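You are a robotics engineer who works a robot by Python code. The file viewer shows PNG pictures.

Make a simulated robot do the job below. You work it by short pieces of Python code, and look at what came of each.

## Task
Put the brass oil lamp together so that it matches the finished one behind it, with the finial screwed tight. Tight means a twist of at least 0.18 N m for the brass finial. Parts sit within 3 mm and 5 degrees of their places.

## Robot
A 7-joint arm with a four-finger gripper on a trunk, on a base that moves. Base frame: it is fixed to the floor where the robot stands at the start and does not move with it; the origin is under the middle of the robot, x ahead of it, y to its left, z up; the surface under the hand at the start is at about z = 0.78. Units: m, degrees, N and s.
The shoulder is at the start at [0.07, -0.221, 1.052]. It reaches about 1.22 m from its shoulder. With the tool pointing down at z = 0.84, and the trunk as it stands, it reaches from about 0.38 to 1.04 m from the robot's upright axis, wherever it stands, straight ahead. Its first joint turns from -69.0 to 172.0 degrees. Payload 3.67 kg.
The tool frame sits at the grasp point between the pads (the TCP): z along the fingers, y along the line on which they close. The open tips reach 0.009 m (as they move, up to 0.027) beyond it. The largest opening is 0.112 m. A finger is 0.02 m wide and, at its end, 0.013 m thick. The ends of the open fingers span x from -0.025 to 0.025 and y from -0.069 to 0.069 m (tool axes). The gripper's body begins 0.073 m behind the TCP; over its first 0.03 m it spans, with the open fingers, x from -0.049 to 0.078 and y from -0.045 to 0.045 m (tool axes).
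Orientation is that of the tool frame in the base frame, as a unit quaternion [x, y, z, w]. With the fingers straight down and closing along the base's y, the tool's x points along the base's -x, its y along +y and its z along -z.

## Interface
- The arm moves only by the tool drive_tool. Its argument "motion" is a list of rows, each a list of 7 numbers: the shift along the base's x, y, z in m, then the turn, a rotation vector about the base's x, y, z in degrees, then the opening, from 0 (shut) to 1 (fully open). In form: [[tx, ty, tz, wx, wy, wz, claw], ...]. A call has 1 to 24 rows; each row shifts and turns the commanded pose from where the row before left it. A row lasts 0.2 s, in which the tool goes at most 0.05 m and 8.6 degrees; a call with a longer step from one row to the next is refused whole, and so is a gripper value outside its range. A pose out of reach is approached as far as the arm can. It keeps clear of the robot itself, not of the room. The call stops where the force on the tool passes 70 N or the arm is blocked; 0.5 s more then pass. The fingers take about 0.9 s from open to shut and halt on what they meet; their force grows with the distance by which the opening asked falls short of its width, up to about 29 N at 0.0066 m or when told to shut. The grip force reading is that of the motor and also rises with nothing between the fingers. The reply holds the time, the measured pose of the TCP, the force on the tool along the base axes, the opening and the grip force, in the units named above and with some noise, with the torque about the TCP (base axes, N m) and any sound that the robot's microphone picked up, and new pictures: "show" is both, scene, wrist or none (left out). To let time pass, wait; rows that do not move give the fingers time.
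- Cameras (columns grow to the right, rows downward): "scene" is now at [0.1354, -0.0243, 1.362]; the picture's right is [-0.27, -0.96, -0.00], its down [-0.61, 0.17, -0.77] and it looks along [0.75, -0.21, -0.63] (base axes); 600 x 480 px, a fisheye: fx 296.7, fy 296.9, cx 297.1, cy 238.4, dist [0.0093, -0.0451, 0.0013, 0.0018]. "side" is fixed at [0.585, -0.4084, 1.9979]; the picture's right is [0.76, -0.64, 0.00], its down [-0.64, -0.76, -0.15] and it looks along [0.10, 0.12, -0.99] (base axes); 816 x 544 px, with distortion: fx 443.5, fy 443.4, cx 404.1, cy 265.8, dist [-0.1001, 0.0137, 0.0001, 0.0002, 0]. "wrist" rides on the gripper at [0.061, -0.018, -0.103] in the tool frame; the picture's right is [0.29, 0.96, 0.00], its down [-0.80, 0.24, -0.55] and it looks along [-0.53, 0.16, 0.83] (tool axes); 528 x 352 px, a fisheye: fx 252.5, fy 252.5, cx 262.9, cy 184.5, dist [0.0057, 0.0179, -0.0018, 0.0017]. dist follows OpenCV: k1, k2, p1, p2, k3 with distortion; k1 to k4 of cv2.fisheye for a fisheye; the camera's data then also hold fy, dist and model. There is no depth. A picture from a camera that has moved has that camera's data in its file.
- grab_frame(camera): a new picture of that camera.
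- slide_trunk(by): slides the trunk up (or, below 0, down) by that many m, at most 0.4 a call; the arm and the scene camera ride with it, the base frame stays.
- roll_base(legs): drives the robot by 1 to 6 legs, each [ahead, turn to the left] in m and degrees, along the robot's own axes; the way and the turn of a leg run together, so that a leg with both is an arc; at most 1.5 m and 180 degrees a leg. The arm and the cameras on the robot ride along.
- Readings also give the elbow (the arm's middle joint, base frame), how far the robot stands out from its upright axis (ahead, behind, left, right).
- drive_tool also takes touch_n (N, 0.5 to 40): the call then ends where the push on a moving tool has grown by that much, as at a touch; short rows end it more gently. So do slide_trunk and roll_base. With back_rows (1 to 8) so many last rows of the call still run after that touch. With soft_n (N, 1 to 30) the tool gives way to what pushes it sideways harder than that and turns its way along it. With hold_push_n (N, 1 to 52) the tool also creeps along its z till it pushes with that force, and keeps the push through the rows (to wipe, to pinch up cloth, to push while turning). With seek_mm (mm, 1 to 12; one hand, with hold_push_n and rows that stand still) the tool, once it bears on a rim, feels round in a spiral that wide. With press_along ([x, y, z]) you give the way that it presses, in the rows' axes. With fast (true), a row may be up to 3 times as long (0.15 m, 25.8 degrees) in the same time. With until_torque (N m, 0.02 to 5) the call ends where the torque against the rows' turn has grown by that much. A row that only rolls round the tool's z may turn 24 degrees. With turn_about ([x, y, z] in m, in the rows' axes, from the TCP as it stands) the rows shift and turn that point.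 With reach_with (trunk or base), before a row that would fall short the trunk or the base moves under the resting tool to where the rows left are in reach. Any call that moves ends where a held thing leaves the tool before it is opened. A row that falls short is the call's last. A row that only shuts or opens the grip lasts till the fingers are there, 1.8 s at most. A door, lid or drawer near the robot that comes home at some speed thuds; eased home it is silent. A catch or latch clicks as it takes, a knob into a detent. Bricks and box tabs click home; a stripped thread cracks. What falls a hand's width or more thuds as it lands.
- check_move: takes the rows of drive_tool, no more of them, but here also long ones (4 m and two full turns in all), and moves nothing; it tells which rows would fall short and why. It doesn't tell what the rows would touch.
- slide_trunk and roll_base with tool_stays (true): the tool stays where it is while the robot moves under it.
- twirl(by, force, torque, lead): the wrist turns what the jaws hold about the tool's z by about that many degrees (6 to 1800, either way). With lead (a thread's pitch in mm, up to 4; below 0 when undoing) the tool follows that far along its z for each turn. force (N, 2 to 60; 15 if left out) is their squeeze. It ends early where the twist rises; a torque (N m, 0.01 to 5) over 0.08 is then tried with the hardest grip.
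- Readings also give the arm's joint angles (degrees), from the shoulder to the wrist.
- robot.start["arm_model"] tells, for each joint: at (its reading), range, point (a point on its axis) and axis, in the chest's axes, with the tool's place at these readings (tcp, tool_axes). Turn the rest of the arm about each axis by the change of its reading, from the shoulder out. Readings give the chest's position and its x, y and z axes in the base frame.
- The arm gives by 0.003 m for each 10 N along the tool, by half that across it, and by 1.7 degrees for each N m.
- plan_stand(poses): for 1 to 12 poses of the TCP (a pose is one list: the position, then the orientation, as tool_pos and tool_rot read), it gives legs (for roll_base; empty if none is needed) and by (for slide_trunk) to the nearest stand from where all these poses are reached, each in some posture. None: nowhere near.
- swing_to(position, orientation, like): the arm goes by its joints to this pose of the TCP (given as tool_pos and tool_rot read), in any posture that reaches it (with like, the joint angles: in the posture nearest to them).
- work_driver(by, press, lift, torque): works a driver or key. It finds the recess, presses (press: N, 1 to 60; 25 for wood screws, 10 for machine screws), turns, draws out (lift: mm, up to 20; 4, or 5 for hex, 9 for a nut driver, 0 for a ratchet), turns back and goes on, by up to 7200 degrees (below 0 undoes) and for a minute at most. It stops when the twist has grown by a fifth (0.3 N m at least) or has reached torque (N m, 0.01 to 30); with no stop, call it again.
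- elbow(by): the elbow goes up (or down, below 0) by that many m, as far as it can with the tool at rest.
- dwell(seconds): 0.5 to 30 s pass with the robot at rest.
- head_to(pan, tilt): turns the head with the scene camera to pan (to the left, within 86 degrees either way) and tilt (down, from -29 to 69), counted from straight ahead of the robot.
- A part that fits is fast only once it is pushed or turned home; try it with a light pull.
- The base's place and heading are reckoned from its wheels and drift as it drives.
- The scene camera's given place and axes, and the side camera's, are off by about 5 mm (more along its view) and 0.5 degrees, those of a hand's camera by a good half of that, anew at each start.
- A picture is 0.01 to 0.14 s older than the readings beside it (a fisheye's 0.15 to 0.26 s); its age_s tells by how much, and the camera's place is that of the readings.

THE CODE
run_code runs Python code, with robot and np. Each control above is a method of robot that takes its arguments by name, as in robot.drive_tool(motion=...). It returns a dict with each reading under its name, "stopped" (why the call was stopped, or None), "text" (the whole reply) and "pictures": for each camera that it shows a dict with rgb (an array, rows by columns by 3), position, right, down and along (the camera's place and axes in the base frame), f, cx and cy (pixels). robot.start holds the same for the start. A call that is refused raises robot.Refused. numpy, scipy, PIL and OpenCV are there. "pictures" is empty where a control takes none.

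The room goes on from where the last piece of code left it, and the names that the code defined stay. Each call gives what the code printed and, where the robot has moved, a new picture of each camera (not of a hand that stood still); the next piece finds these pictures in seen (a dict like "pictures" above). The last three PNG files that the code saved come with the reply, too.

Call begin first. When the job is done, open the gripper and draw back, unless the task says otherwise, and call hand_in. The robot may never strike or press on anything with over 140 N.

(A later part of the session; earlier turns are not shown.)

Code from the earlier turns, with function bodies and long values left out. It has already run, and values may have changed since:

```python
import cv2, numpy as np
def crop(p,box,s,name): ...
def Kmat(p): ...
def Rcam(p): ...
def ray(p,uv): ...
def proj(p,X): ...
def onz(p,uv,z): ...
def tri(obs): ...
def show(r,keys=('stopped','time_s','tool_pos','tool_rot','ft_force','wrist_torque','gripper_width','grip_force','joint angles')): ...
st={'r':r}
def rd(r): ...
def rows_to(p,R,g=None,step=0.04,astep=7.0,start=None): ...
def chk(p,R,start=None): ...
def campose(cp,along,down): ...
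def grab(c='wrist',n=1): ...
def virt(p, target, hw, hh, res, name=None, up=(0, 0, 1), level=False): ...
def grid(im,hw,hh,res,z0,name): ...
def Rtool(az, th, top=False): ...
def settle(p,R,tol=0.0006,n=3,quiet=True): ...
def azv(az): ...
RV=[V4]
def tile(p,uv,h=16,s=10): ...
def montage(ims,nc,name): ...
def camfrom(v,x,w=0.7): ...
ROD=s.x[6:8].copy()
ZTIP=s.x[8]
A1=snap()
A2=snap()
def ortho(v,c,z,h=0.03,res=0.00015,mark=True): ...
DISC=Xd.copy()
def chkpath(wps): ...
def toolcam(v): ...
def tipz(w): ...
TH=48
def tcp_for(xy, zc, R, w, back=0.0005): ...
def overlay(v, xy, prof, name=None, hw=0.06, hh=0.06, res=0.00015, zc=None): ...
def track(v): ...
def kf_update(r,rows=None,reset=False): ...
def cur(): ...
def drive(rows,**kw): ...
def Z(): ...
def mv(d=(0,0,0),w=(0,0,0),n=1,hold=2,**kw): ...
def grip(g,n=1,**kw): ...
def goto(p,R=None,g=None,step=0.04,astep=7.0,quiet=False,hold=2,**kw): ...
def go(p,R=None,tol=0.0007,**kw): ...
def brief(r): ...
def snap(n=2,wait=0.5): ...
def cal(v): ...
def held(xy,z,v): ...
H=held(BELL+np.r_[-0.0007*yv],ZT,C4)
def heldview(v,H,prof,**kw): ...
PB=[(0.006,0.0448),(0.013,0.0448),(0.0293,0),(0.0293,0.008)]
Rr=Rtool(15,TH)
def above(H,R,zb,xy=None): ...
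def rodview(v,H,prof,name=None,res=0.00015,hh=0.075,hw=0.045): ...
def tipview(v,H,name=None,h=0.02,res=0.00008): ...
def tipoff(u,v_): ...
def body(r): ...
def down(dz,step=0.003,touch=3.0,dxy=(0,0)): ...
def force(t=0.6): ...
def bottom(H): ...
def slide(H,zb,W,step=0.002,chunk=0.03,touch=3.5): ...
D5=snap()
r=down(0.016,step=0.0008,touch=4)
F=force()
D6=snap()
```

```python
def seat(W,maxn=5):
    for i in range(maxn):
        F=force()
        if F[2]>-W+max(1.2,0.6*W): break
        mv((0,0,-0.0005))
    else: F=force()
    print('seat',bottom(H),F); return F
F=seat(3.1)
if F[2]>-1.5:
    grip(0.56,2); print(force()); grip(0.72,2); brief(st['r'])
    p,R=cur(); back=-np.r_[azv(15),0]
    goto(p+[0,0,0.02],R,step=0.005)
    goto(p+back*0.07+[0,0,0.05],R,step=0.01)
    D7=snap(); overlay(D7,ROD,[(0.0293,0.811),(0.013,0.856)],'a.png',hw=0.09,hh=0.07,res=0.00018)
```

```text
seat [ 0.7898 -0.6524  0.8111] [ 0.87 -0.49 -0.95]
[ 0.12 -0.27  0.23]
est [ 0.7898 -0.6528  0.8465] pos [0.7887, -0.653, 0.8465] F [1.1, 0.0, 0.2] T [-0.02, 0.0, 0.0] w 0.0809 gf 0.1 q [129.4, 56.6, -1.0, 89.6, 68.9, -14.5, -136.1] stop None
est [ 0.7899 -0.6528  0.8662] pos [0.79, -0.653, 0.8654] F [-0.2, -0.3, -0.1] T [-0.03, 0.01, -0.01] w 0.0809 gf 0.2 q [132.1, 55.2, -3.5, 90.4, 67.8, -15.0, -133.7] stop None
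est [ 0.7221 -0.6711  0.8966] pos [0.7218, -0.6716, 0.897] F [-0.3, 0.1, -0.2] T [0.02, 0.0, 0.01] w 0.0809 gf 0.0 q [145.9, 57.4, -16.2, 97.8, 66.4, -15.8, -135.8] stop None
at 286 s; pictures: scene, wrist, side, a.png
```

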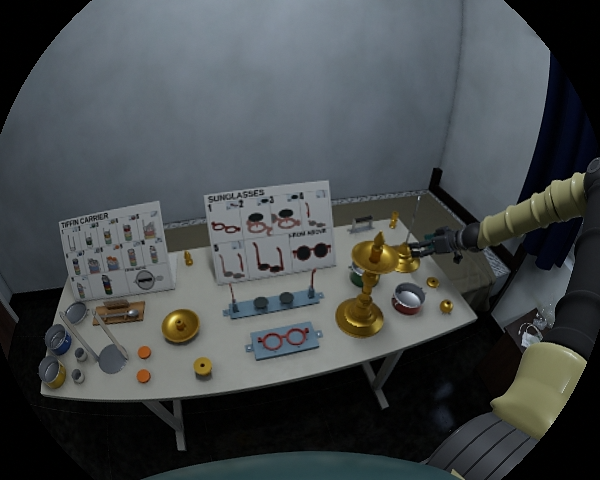

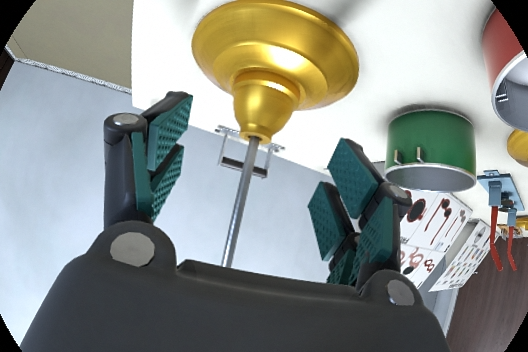

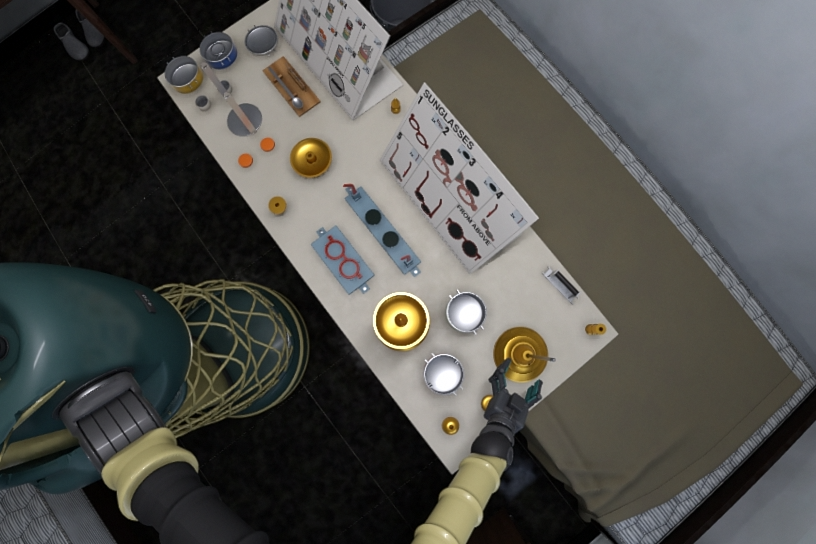

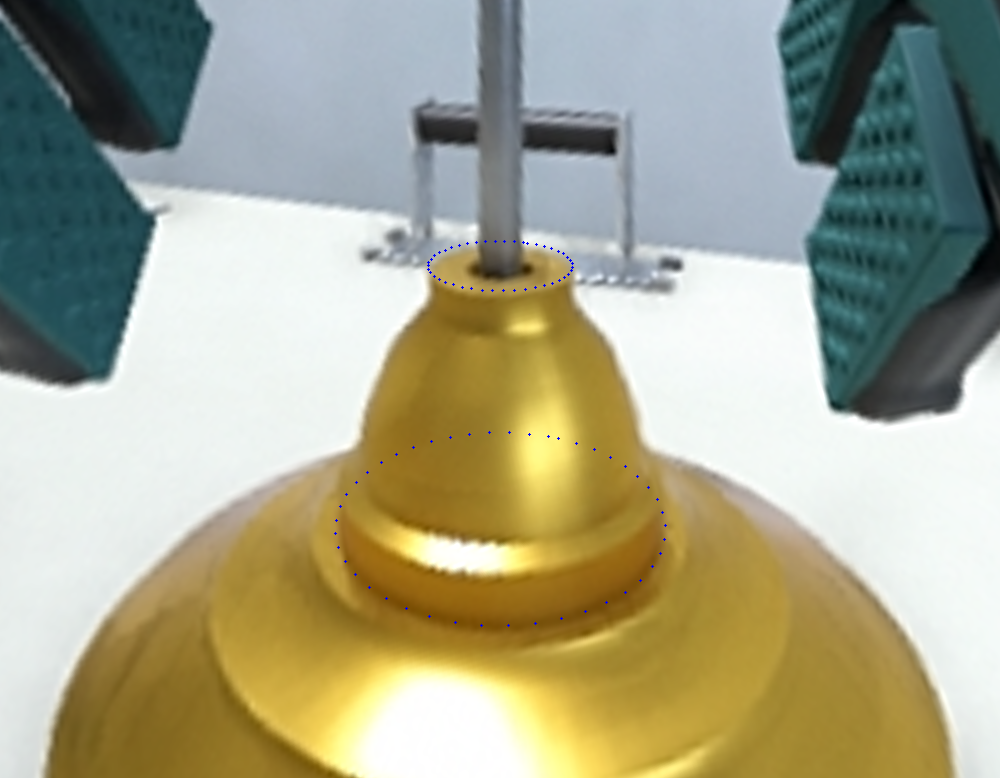

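```python
Rg=Rtool(22,TH); ZT=0.7805
pg=tcp_for(DISC,ZT+0.002,Rg,0.048); print(pg)
print(chkpath([(pg+[0,0,0.08],Rg),(pg,Rg)]))
goto(pg+[0,0,0.08],Rg,g=0.62,step=0.015,astep=3); body(st['r'])
r=rd(robot.elbow(by=0.06)); kf_update(r,None); brief(r); body(r)
go(pg+[0,0,0.04],Rg,step=0.01); E1=snap()
go(pg+[0,0,0.02],Rg,step=0.01); E2=snap(); body(st['r'])
PD=[(0.006,0.0155),(0.024,0.003),(0.024,0.0125)]
montage([overlay(v,DISC,[(a,ZT+b) for a,b in PD],hw=0.045,hh=0.04) for v in (E1,E2)],2,'a.png')
```

```text
[ 0.6384 -0.6969  0.8172]
(2, 'every row is in reach')
est [ 0.6388 -0.6977  0.8974] pos [0.6396, -0.6995, 0.8978] F [0.1, -0.4, -1.6] T [0.0, -0.02, 0.01] w 0.0696 gf 0.1 q [153.4, 55.5, -31.0, 100.3, 59.0, -27.9, -135.9] stop None
elbow [0.2243, -0.6602, 1.4372] chest [-0.0004, -0.0014, 1.2029] [0.0006, -0.0013, 1.0] base [0.0007, 0.0016, 0.1]
est [ 0.6387 -0.6977  0.8975] pos [0.6385, -0.6978, 0.8979] F [0.1, 0.7, 0.6] T [0.04, -0.02, 0.01] w 0.0696 gf 0.0 q [143.8, 45.8, -34.0, 100.4, 75.5, -39.2, -144.4] stop None
elbow [0.3033, -0.6071, 1.4673] chest [-0.0012, -0.0006, 1.202] [-0.0004, -0.0009, 1.0] base [0.0007, 0.0016, 0.1]
est [ 0.6383 -0.6969  0.8571] pos [0.6381, -0.6967, 0.8567] F [0.0, 0.9, 1.3] T [0.01, 0.0, 0.04] w 0.0696 gf 0.1 q [140.0, 49.4, -30.4, 98.9, 76.9, -37.6, -148.0] stop None
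est [ 0.6384 -0.6967  0.8371] pos [0.6385, -0.6955, 0.8367] F [0.3, -0.1, -1.0] T [0.02, 0.01, 0.0] w 0.0696 gf 0.0 q [138.3, 51.2, -28.4, 98.1, 77.1, -36.6, -149.5] stop None
elbow [0.3047, -0.6396, 1.4128] chest [-0.0001, -0.0018, 1.2032] [0.0003, -0.0017, 1.0] base [0.0007, 0.0016, 0.1]
at 293 s; pictures: scene, wrist, side, a.png
```

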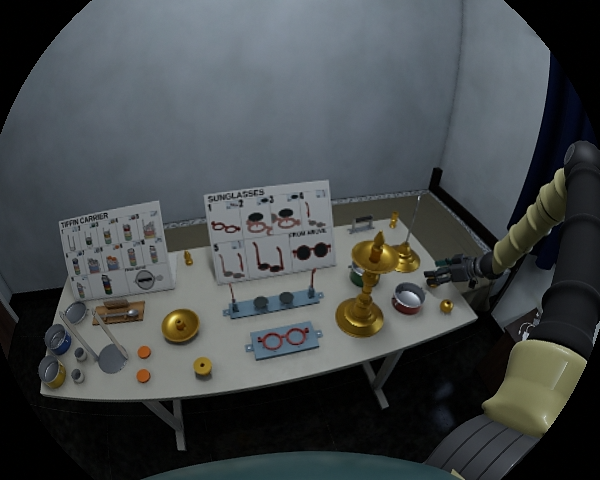

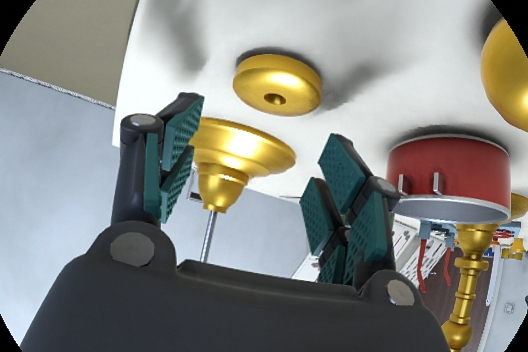

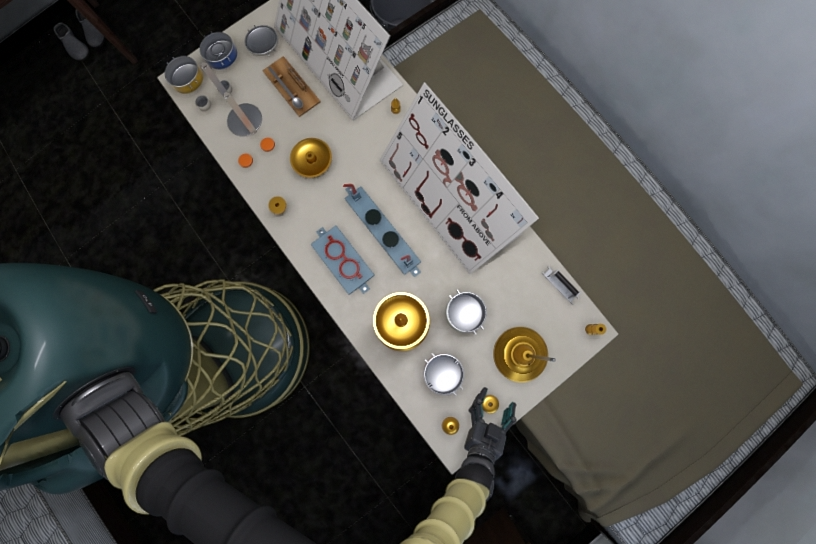

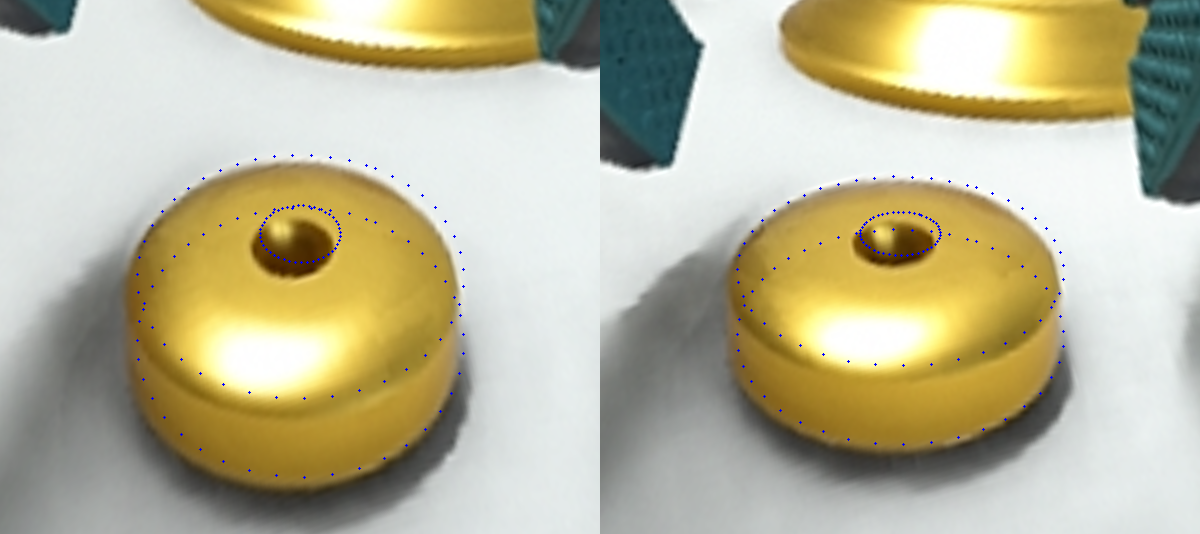

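```python
def ovpix(v,xy,zc,u,w_,hw,hh,res=0.00015):
    p=cal(v);T=np.r_[xy[:2],zc];a=T-p['position'];a[2]=0;a/=np.linalg.norm(a);rr=np.cross(a,[0,0,1.])
    return proj(p,T+rr*(u*res-hw)+np.array([0,0,hh-w_*res]))[0]
zc=ZT+np.mean([b for a,b in PD])
u1=ovpix(E1,DISC,zc,292,247,0.045,0.04);u2=ovpix(E2,DISC,zc,893-600,243,0.045,0.04)
print(tri([(cal(E1),u1),(cal(E2),u2)]))
print(tri([(cal(E1),u1),(cal(E2),u2),(cal(A1),(280.5,135.2)),(cal(A2),(259.8,117.6))]))
print(onz(cal(E1),u1,0.7955),onz(cal(E2),u2,0.7955))
DISC=np.r_[0.5*(onz(cal(E1),u1,0.7953)[0]+onz(cal(E2),u2,0.7953)[0])]
pg=tcp_for(DISC,ZT+0.002,Rg,0.048); print(pg)
grip(0.53,1)
go(pg+[0,0,0.004],Rg,step=0.004)
E3=snap(); pb=cur()[0]
r=down(0.01,step=0.0008,touch=2.5); print(pb,force()); brief(st['r']); E4=snap()
montage([overlay(v,DISC,[(a,ZT+b) for a,b in PD],hw=0.045,hh=0.04) for v in (E3,E4)],2,'a.png')
```

```text
(array([ 0.6355, -0.6974,  0.7963]), [array([-0.1, -0. ]), array([0.1, 0. ])])
(array([ 0.636 , -0.6965,  0.7955]), [array([ 0.9, -0.1]), array([ 1.3, -0.3]), array([0.2, 0.8]), array([-1.3,  0.4])])
[[ 0.6364 -0.6968  0.7955]] [[ 0.6368 -0.6968  0.7955]]
[ 0.6362 -0.6969  0.8172]
est [ 0.6364 -0.6969  0.8208] pos [0.6371, -0.697, 0.8186] F [0.8, -0.3, -0.7] T [0.0, 0.02, -0.01] w 0.0593 gf 0.1 q [136.4, 52.7, -26.8, 97.1, 76.9, -36.3, -150.2] stop None
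STOP: stopped in row 9: the force on the tool changed by as much as was asked; the commanded pose now lies on the row's line, as far along as the tool got
[ 0.6364 -0.6969  0.8208] [-0.14  0.33  0.42]
est [ 0.6368 -0.6967  0.8166] pos [0.6369, -0.6967, 0.8167] F [0.1, 0.0, 0.5] T [-0.04, 0.01, -0.02] w 0.0593 gf 0.0 q [136.1, 52.9, -26.5, 97.0, 77.2, -36.3, -150.6] stop None
at 299 s; pictures: scene, wrist, side, a.png
```

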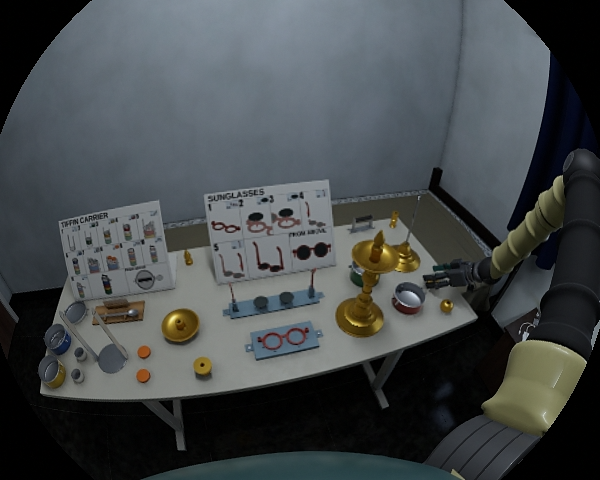

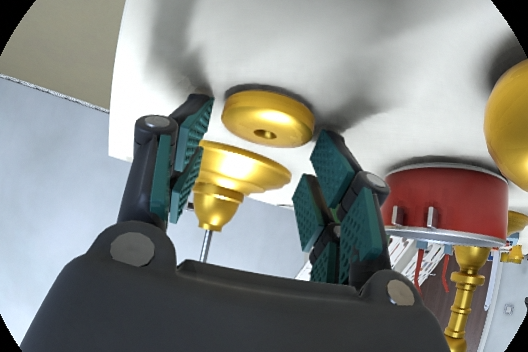

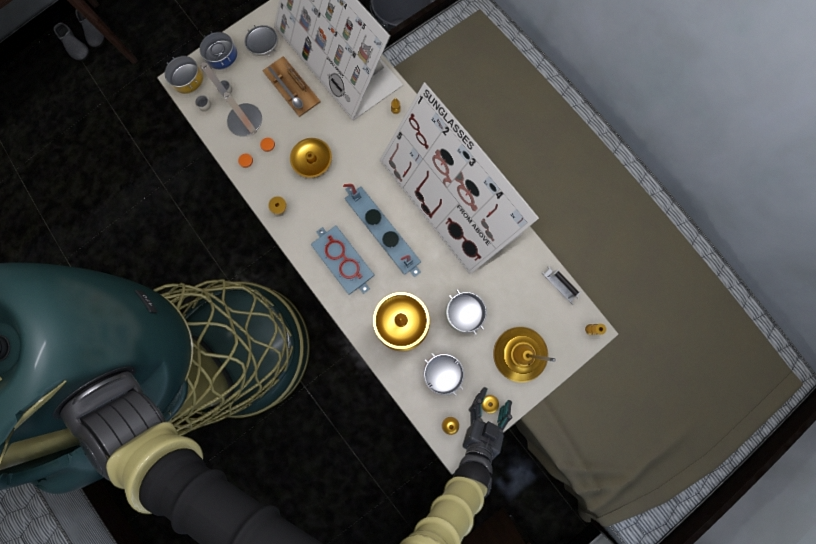

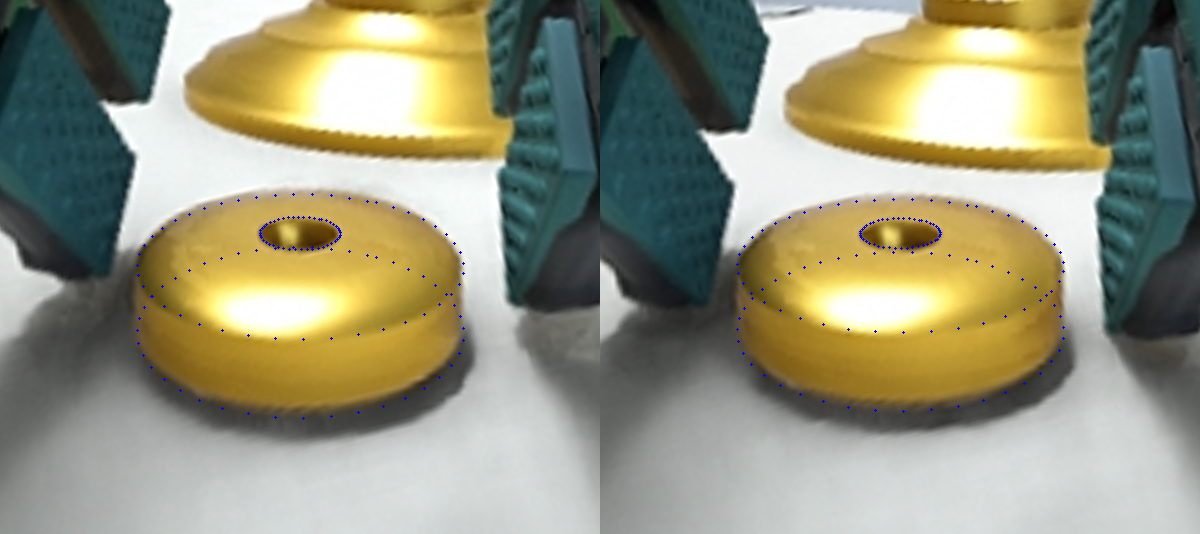

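```python
mv((0,0,0.002))
grip(0.46,2); r=grip(0.25,3); brief(r)
E5=snap(); H=held(DISC,ZT,E5); print(H)
mv((0,0,0.01),n=5); mv((0,0,0.04),n=5); E6=snap(); brief(st['r']); print(force(1.5))
montage([heldview(v,H,PD,hw=0.045,hh=0.04) for v in (E5,E6)],2,'a.png')
```

```text
est [ 0.6355 -0.6966  0.818 ] pos [0.6349, -0.6968, 0.818] F [-0.8, -0.9, 3.0] T [-0.01, 0.02, 0.0] w 0.0473 gf 28.4 q [136.6, 53.2, -26.8, 97.1, 77.3, -36.3, -151.1] stop None
{'p': array([ 0.0271, -0.0003,  0.0254]), 'ax': array([-0.7489, -0.0009, -0.6626])}
est [ 0.6359 -0.6963  0.868 ] pos [0.6352, -0.6958, 0.868] F [-0.3, -0.1, -1.9] T [-0.05, 0.03, 0.0] w 0.0473 gf 28.5 q [142.0, 49.0, -31.6, 99.8, 76.4, -37.7, -147.7] stop None
[-0.16 -0.27 -1.69]
at 308 s; pictures: scene, wrist, side, a.png
```

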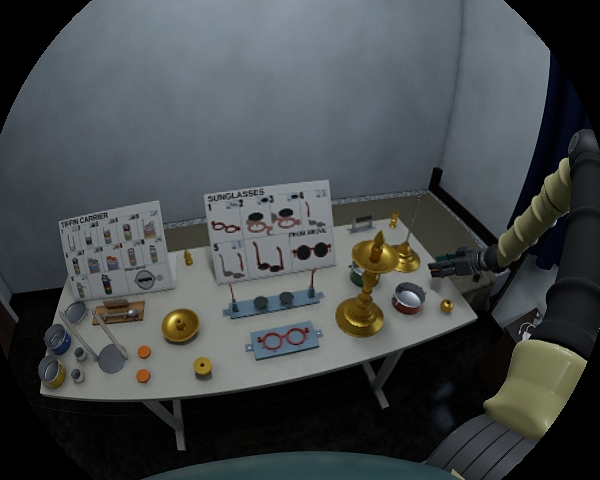

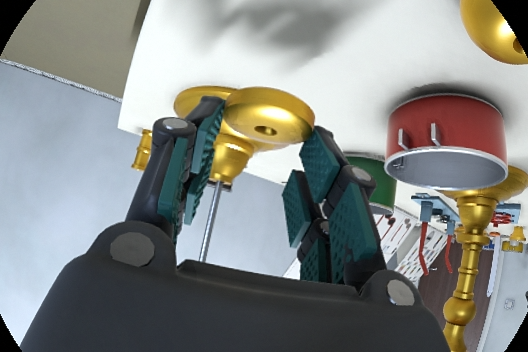

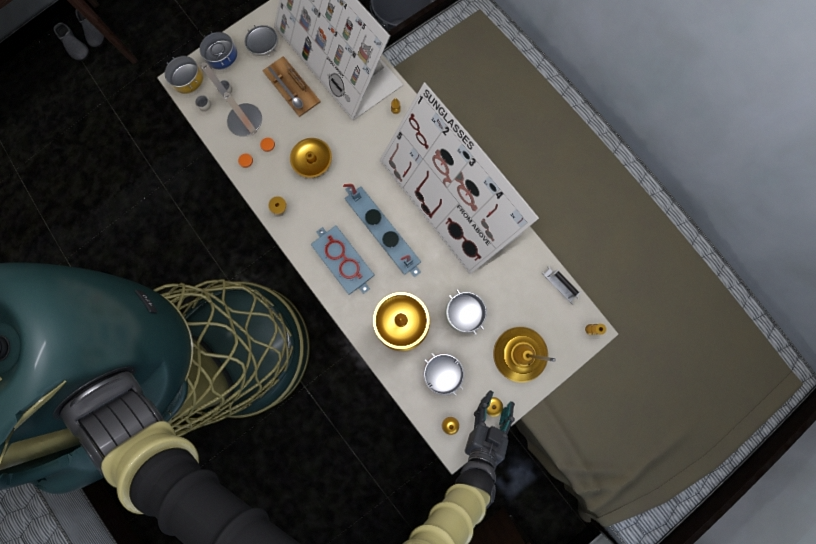

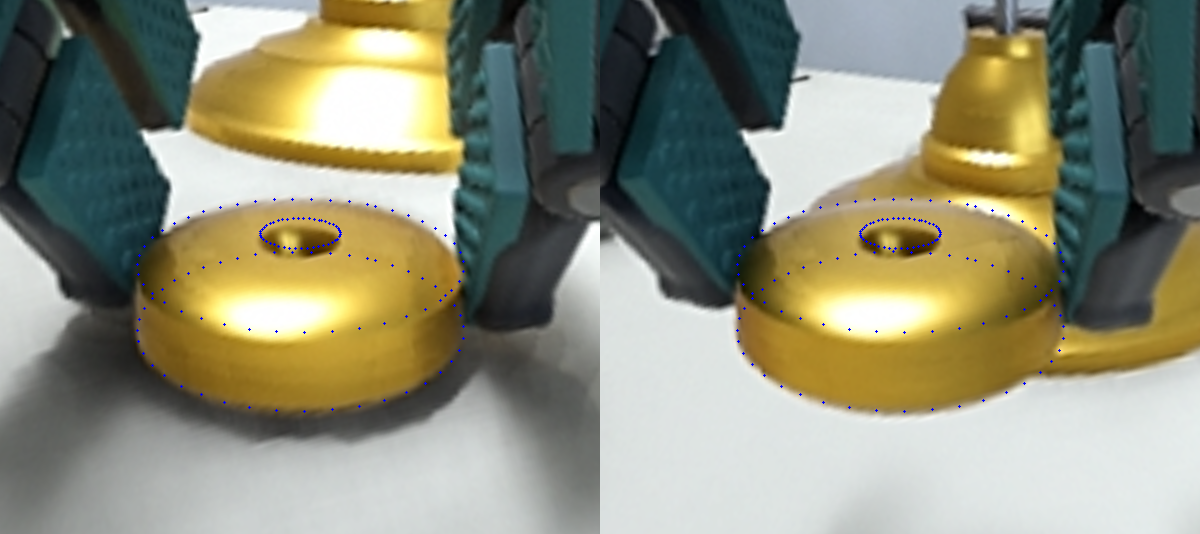

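```python
c=cal(E4); H['p']=c['Rt'].T@(np.r_[DISC[:2],ZT]-c['tpe']-[0,0,0.002]); print(H)
p,R=cur()
goto([0.66,-0.69,1.15],Rr,step=0.02,astep=3); body(st['r'])
go(above(H,Rr,ZTIP+0.05),Rr,step=0.015); body(st['r'])
ZTIP=1.0607
go(above(H,Rr,ZTIP+0.025),Rr,step=0.005); body(st['r'])
E7=snap(); tipview(E7,H,'b.png'); rodview(E7,H,PD,'a.png',hh=0.05)
```

```text
{'p': array([ 0.028 , -0.0002,  0.0252]), 'ax': array([-0.7489, -0.0009, -0.6626])}
est [ 0.661  -0.6906  1.1504] pos [0.6622, -0.6914, 1.151] F [-0.4, 0.1, -2.2] T [0.0, 0.0, 0.01] w 0.0473 gf 28.9 q [157.7, 24.4, -44.9, 103.5, 70.0, -45.5, -117.8] stop None
elbow [0.2718, -0.461, 1.6197] chest [0.0007, -0.0016, 1.2024] [0.0004, -0.001, 1.0] base [0.0007, 0.0016, 0.1]
est [ 0.7881 -0.652   1.1479] pos [0.7874, -0.6522, 1.1479] F [0.1, -0.3, -2.2] T [0.0, -0.02, -0.04] w 0.0473 gf 28.7 q [148.0, 21.7, -35.2, 93.9, 73.2, -41.9, -110.0] stop None
elbow [0.3457, -0.4343, 1.589] chest [0.0003, -0.0015, 1.2021] [0.0, -0.0008, 1.0] base [0.0007, 0.0016, 0.1]
est [ 0.7883 -0.652   1.1231] pos [0.7876, -0.6523, 1.1224] F [-0.3, 0.1, -2.8] T [0.0, 0.06, -0.02] w 0.0473 gf 29.2 q [146.7, 23.3, -34.0, 94.1, 74.4, -40.9, -112.8] stop None
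elbow [0.3533, -0.4467, 1.5779] chest [0.0006, -0.0014, 1.2024] [0.0004, -0.0007, 1.0] base [0.0007, 0.0016, 0.1]
held bottom [ 0.7886 -0.6524  1.0849] axis [0.0083 0.0052 1.    ] rod [ 0.7887 -0.652 ]
at 317 s; pictures: scene, wrist, side, b.png, a.png
```

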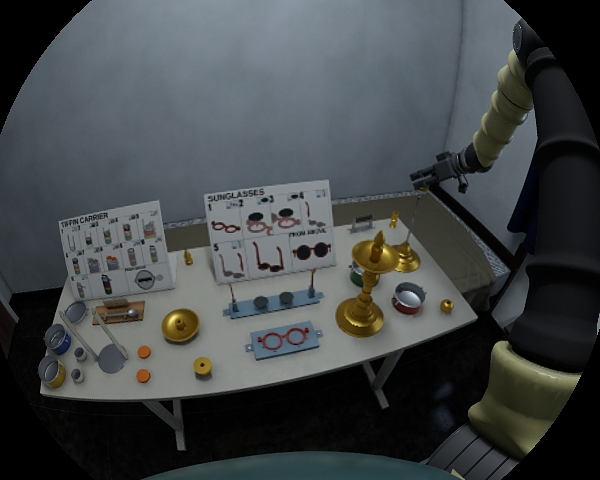

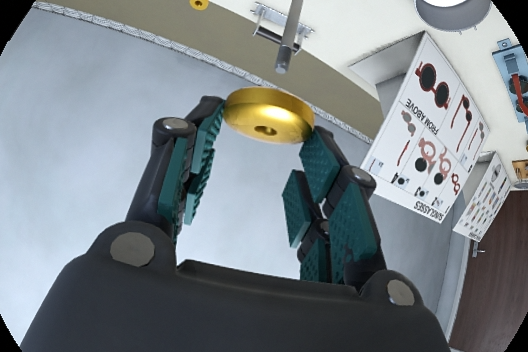

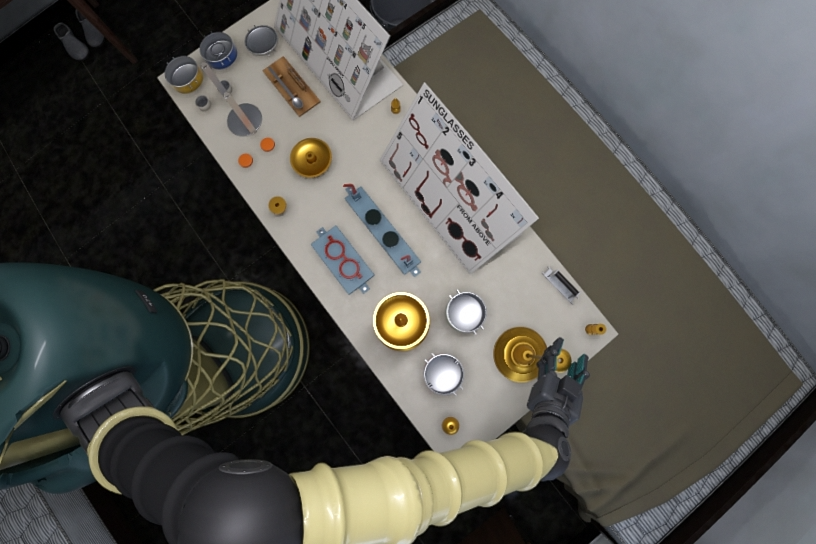

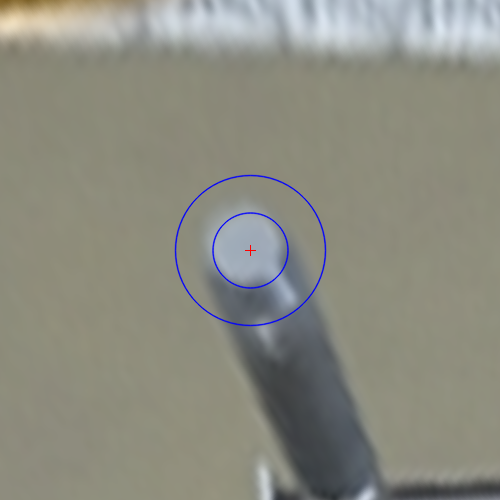

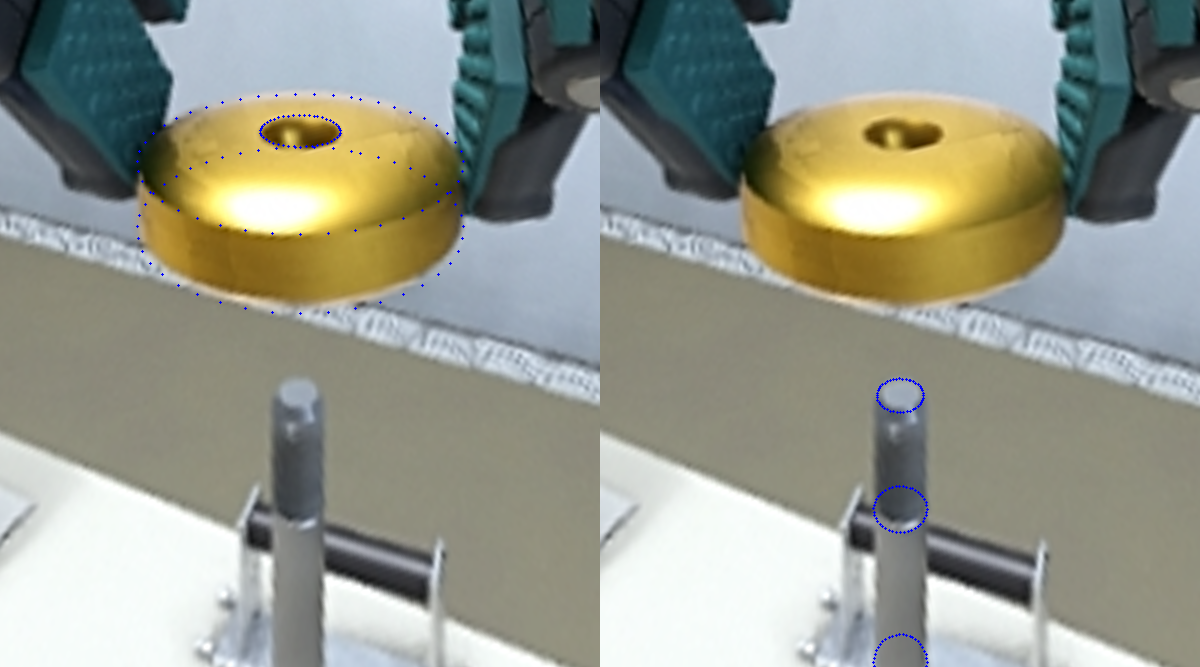

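```python
r=down(0.018,step=0.002,dxy=(0.0005,0.0004),touch=4)
r=down(0.016,step=0.001,touch=3.5); print(bottom(H),force())
if not r['early']:
    ok=slide(H,1.02,1.7,step=0.0015,touch=4)
    E8=snap(); rodview(E8,H,PD,'a.png',hh=0.06)
    if ok: slide(H,0.865,1.7,step=0.0015,touch=4.5)
E9=snap(); rodview(E9,H,PD,'b.png',hh=0.06)
```

```text
STOP: stopped in row 12: the force on the tool changed by as much as was asked; the commanded pose now lies on the row's line, as far along as the tool got
[ 0.7895 -0.6522  1.0577] [-1.91 -0.48 -0.76]
held bottom [ 0.7897 -0.6522  1.058 ] axis [0.011  0.0056 0.9999] rod [ 0.7887 -0.652 ]
at 323 s; pictures: scene, wrist, side, b.png
```

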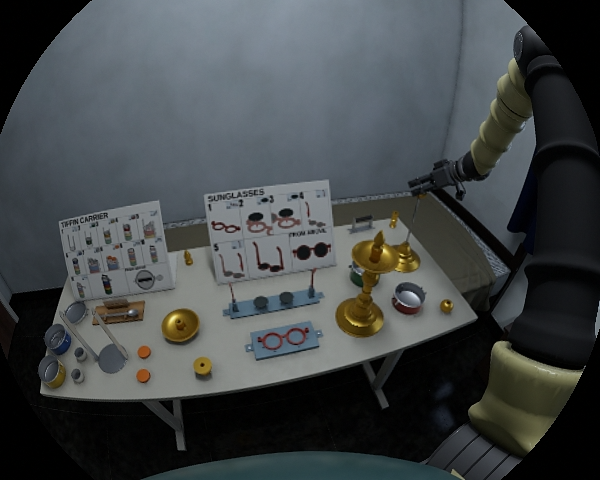

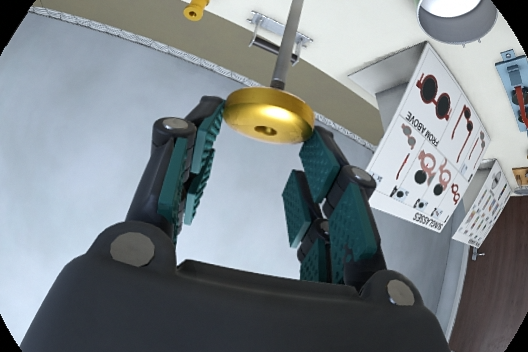

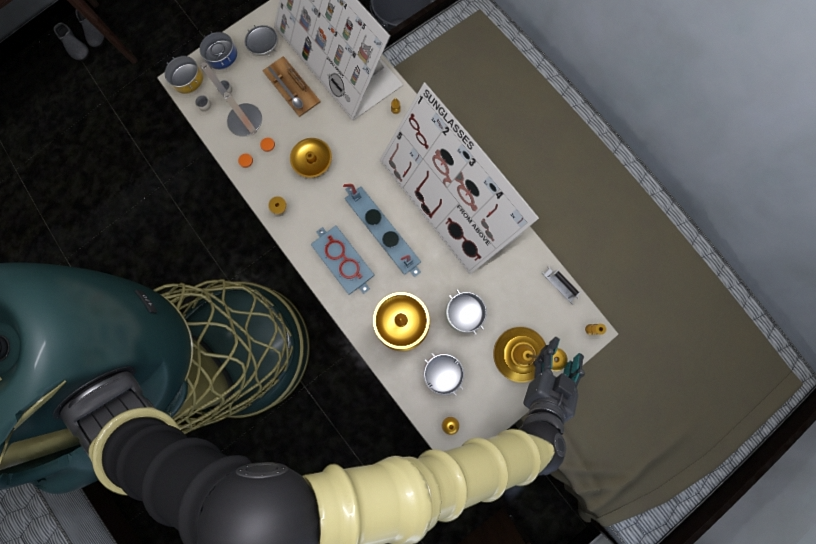

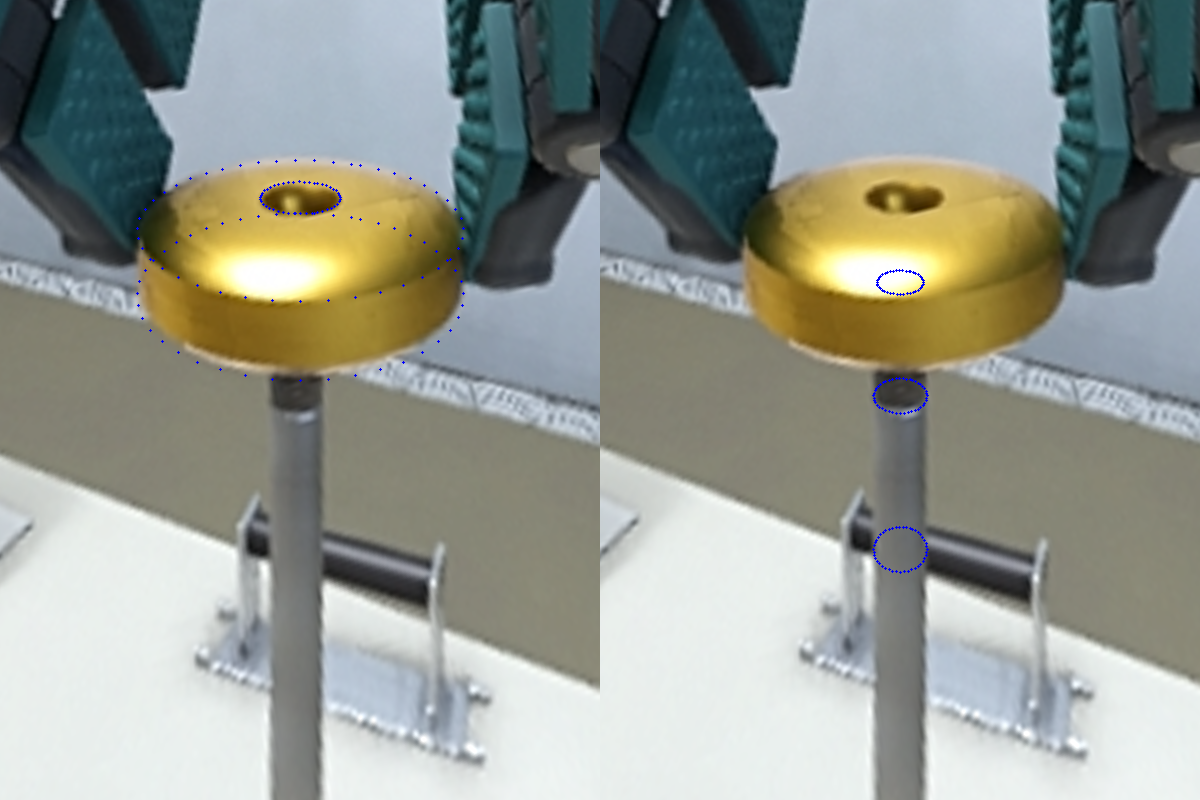

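```python
mv((-0.0012,-0.0002,0)); print(force())
def slide(H,zb,W,step=0.0015,chunk=0.03,touch=4.5,maxk=6):
    k=0
    while bottom(H)[2]-zb>0.0008:
        dz=min(chunk,bottom(H)[2]-zb,24*step)
        r=down(dz,step=step,touch=touch); F=force()
        print('  b',bottom(H),'F',F,'lean',st['r']['chest position'][1],'w',st['r']['gripper_width'])
        if np.hypot(*F[:2])>0.8:
            d=F[:2]/np.hypot(*F[:2])*0.0008; mv((d[0],d[1],0)); F=force(); print('  shifted',d,F)
        if F[2]>-W+1.5: print('bears'); return False
        if r['early']:
            k+=1
            if k>maxk: return False
    return True
ok=slide(H,1.03,1.7,step=0.001,touch=3.5,maxk=3)
E8=snap(); rodview(E8,H,PD,'a.png',hh=0.06)
if ok: slide(H,0.865,1.7)
E9=snap(); rodview(E9,H,PD,'b.png',hh=0.06)
```

```text
[-0.08  0.   -1.46]
STOP: stopped in row 19: the force on the tool changed by as much as was asked; the commanded pose now lies on the row's line, as far along as the tool got
  b [ 0.7875 -0.6529  1.0411] F [-2.39 -0.47 -1.83] lean -0.0016 w 0.0473
  shifted [-0.0008 -0.0002] [ 0.14 -0.32 -2.19]
  b [ 0.7866 -0.653   1.0298] F [ 0.09 -0.05 -1.49] lean -0.0016 w 0.0473
held bottom [ 0.7872 -0.6527  1.0295] axis [0.0094 0.0051 0.9999] rod [ 0.7887 -0.652 ]
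  b [ 0.7869 -0.6528  1.0003] F [-0.28 -0.56 -1.51] lean -0.0018 w 0.0473
  b [ 0.7872 -0.6528  0.9698] F [-0.2  -0.12 -1.61] lean -0.0018 w 0.0473
  b [ 0.7873 -0.6528  0.9398] F [-0.48  0.24 -1.69] lean -0.001 w 0.0473
  b [ 0.7873 -0.6528  0.9098] F [-1.    0.09 -2.25] lean -0.001 w 0.0473
  shifted [-0.0008  0.0001] [ 0.23 -0.17 -1.68]
  b [ 0.7868 -0.6526  0.8798] F [ 0.87 -0.53 -1.58] lean -0.0011 w 0.0473
  shifted [ 0.0007 -0.0004] [-0.01 -0.25 -1.47]
  b [ 0.7876 -0.6528  0.865 ] F [-0.17  0.12 -1.37] lean -0.0013 w 0.0473
held bottom [ 0.7879 -0.6523  0.8647] axis [0.0094 0.0046 0.9999] rod [ 0.7887 -0.652 ]
at 366 s; pictures: scene, wrist, side, a.png, b.png
```

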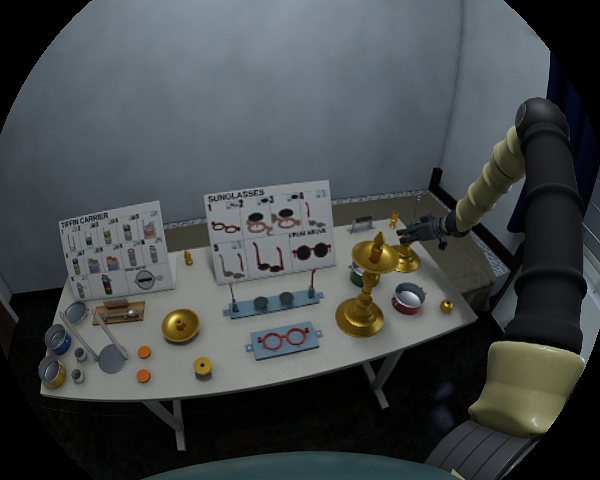

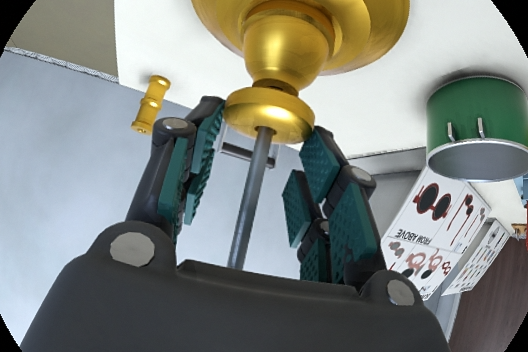

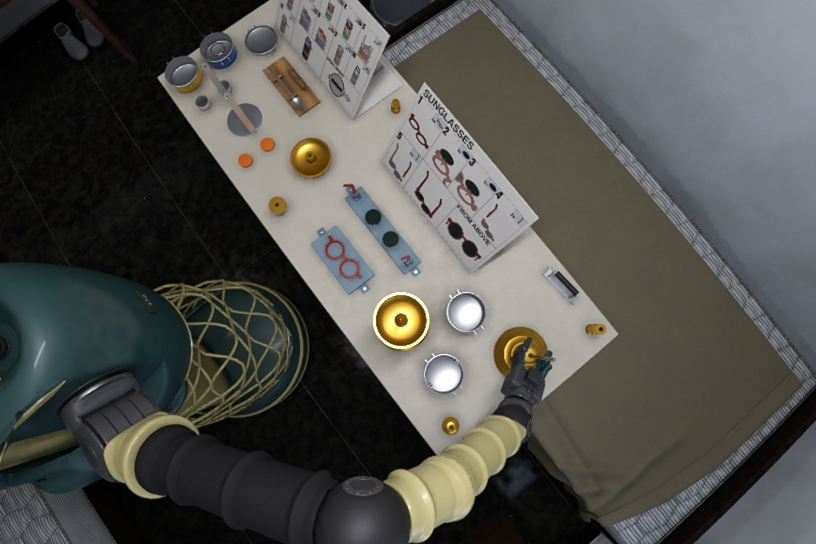

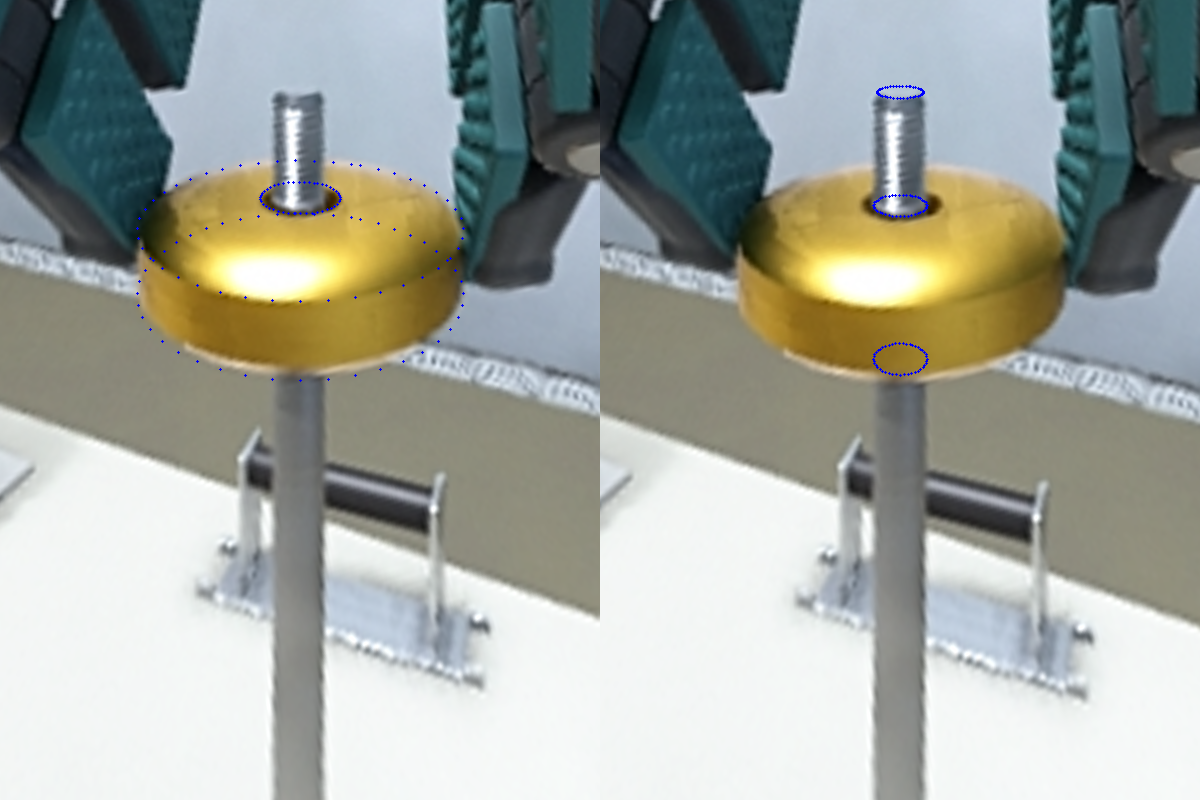

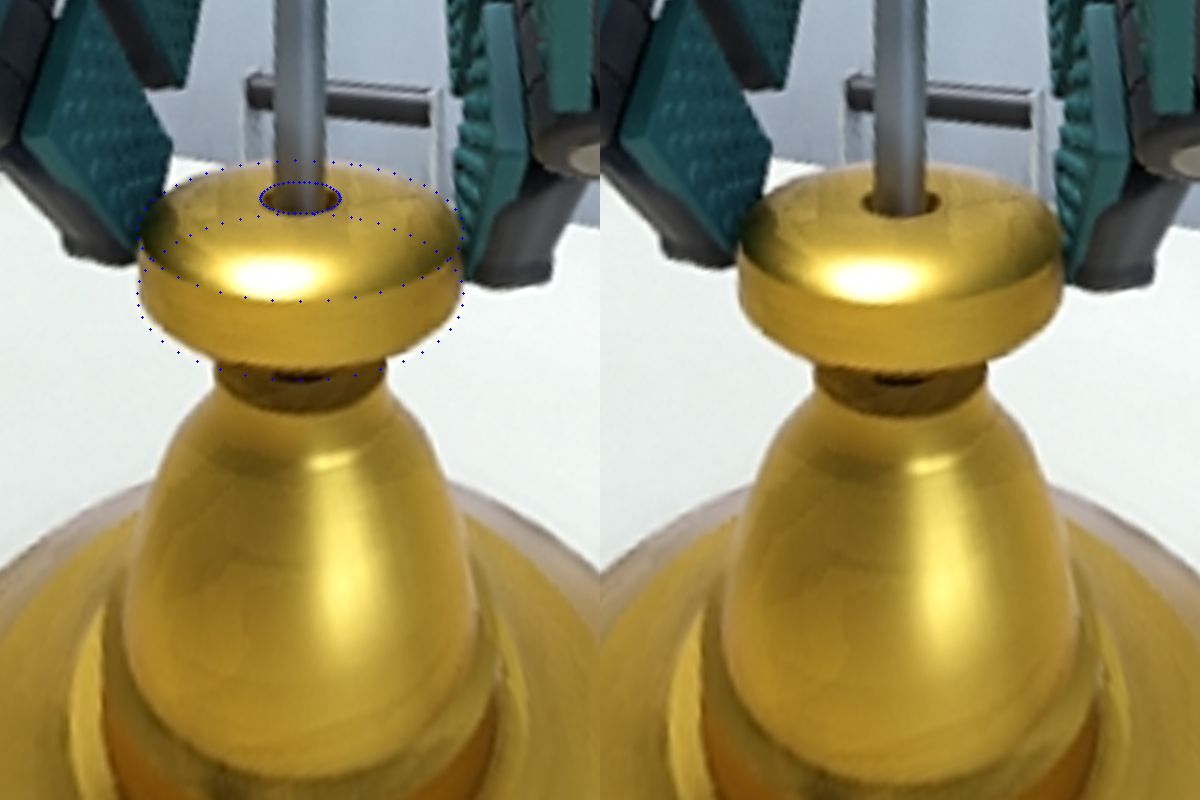

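```python
def setdown(H,W,gopen,dz=0.014,az=15):
    r=down(dz,step=0.0008,touch=3.5); print(bottom(H),force())
    F=seat(W)
    if F[2]>-W+max(1.0,0.5*W):
        w=st['r']['gripper_width']
        grip((w+0.006)/0.112,2); grip(gopen,2); brief(st['r']); return True
    return False
if setdown(H,1.7,0.65):
    p,R=cur(); back=-np.r_[azv(15),0]
    goto(p+back*0.07+[0,0,0.02],R,step=0.01)
    E10=snap(); overlay(E10,ROD,[(0.0293,0.811),(0.024,0.86),(0.024,0.868)],'a.png',hw=0.09,hh=0.07,res=0.00018)
print(tri([(cal(RV[8]),(354,508-352+2.5)),(cal(RV[6]),(659-528,38.5)),(cal(RV[5]),(189.5,173))]))
```

```text
STOP: stopped in row 15: the force on the tool changed by as much as was asked; the commanded pose now lies on the row's line, as far along as the tool got
[ 0.7873 -0.6545  0.8568] [-0.39 -0.1  -0.26]
seat [ 0.7873 -0.6545  0.8563] [ 0.14 -0.29 -0.2 ]
est [ 0.7875 -0.6533  0.8929] pos [0.7875, -0.653, 0.8923] F [1.0, 0.8, 0.1] T [-0.02, 0.01, -0.02] w 0.0722 gf 0.1 q [130.9, 38.6, -19.4, 91.6, 88.2, -31.7, -138.6] stop None
est [ 0.7196 -0.6716  0.9129] pos [0.7189, -0.6721, 0.9129] F [-0.3, -0.1, -0.3] T [0.0, 0.02, -0.01] w 0.0722 gf 0.1 q [139.2, 41.0, -26.5, 98.5, 86.5, -33.0, -142.3] stop None
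(array([ 0.9792, -0.7295,  0.8574]), [array([ 0.4, -0.7]), array([ 1.7, -0.2]), array([-1.1,  1.1])])
at 376 s; pictures: scene, wrist, side, a.png
```

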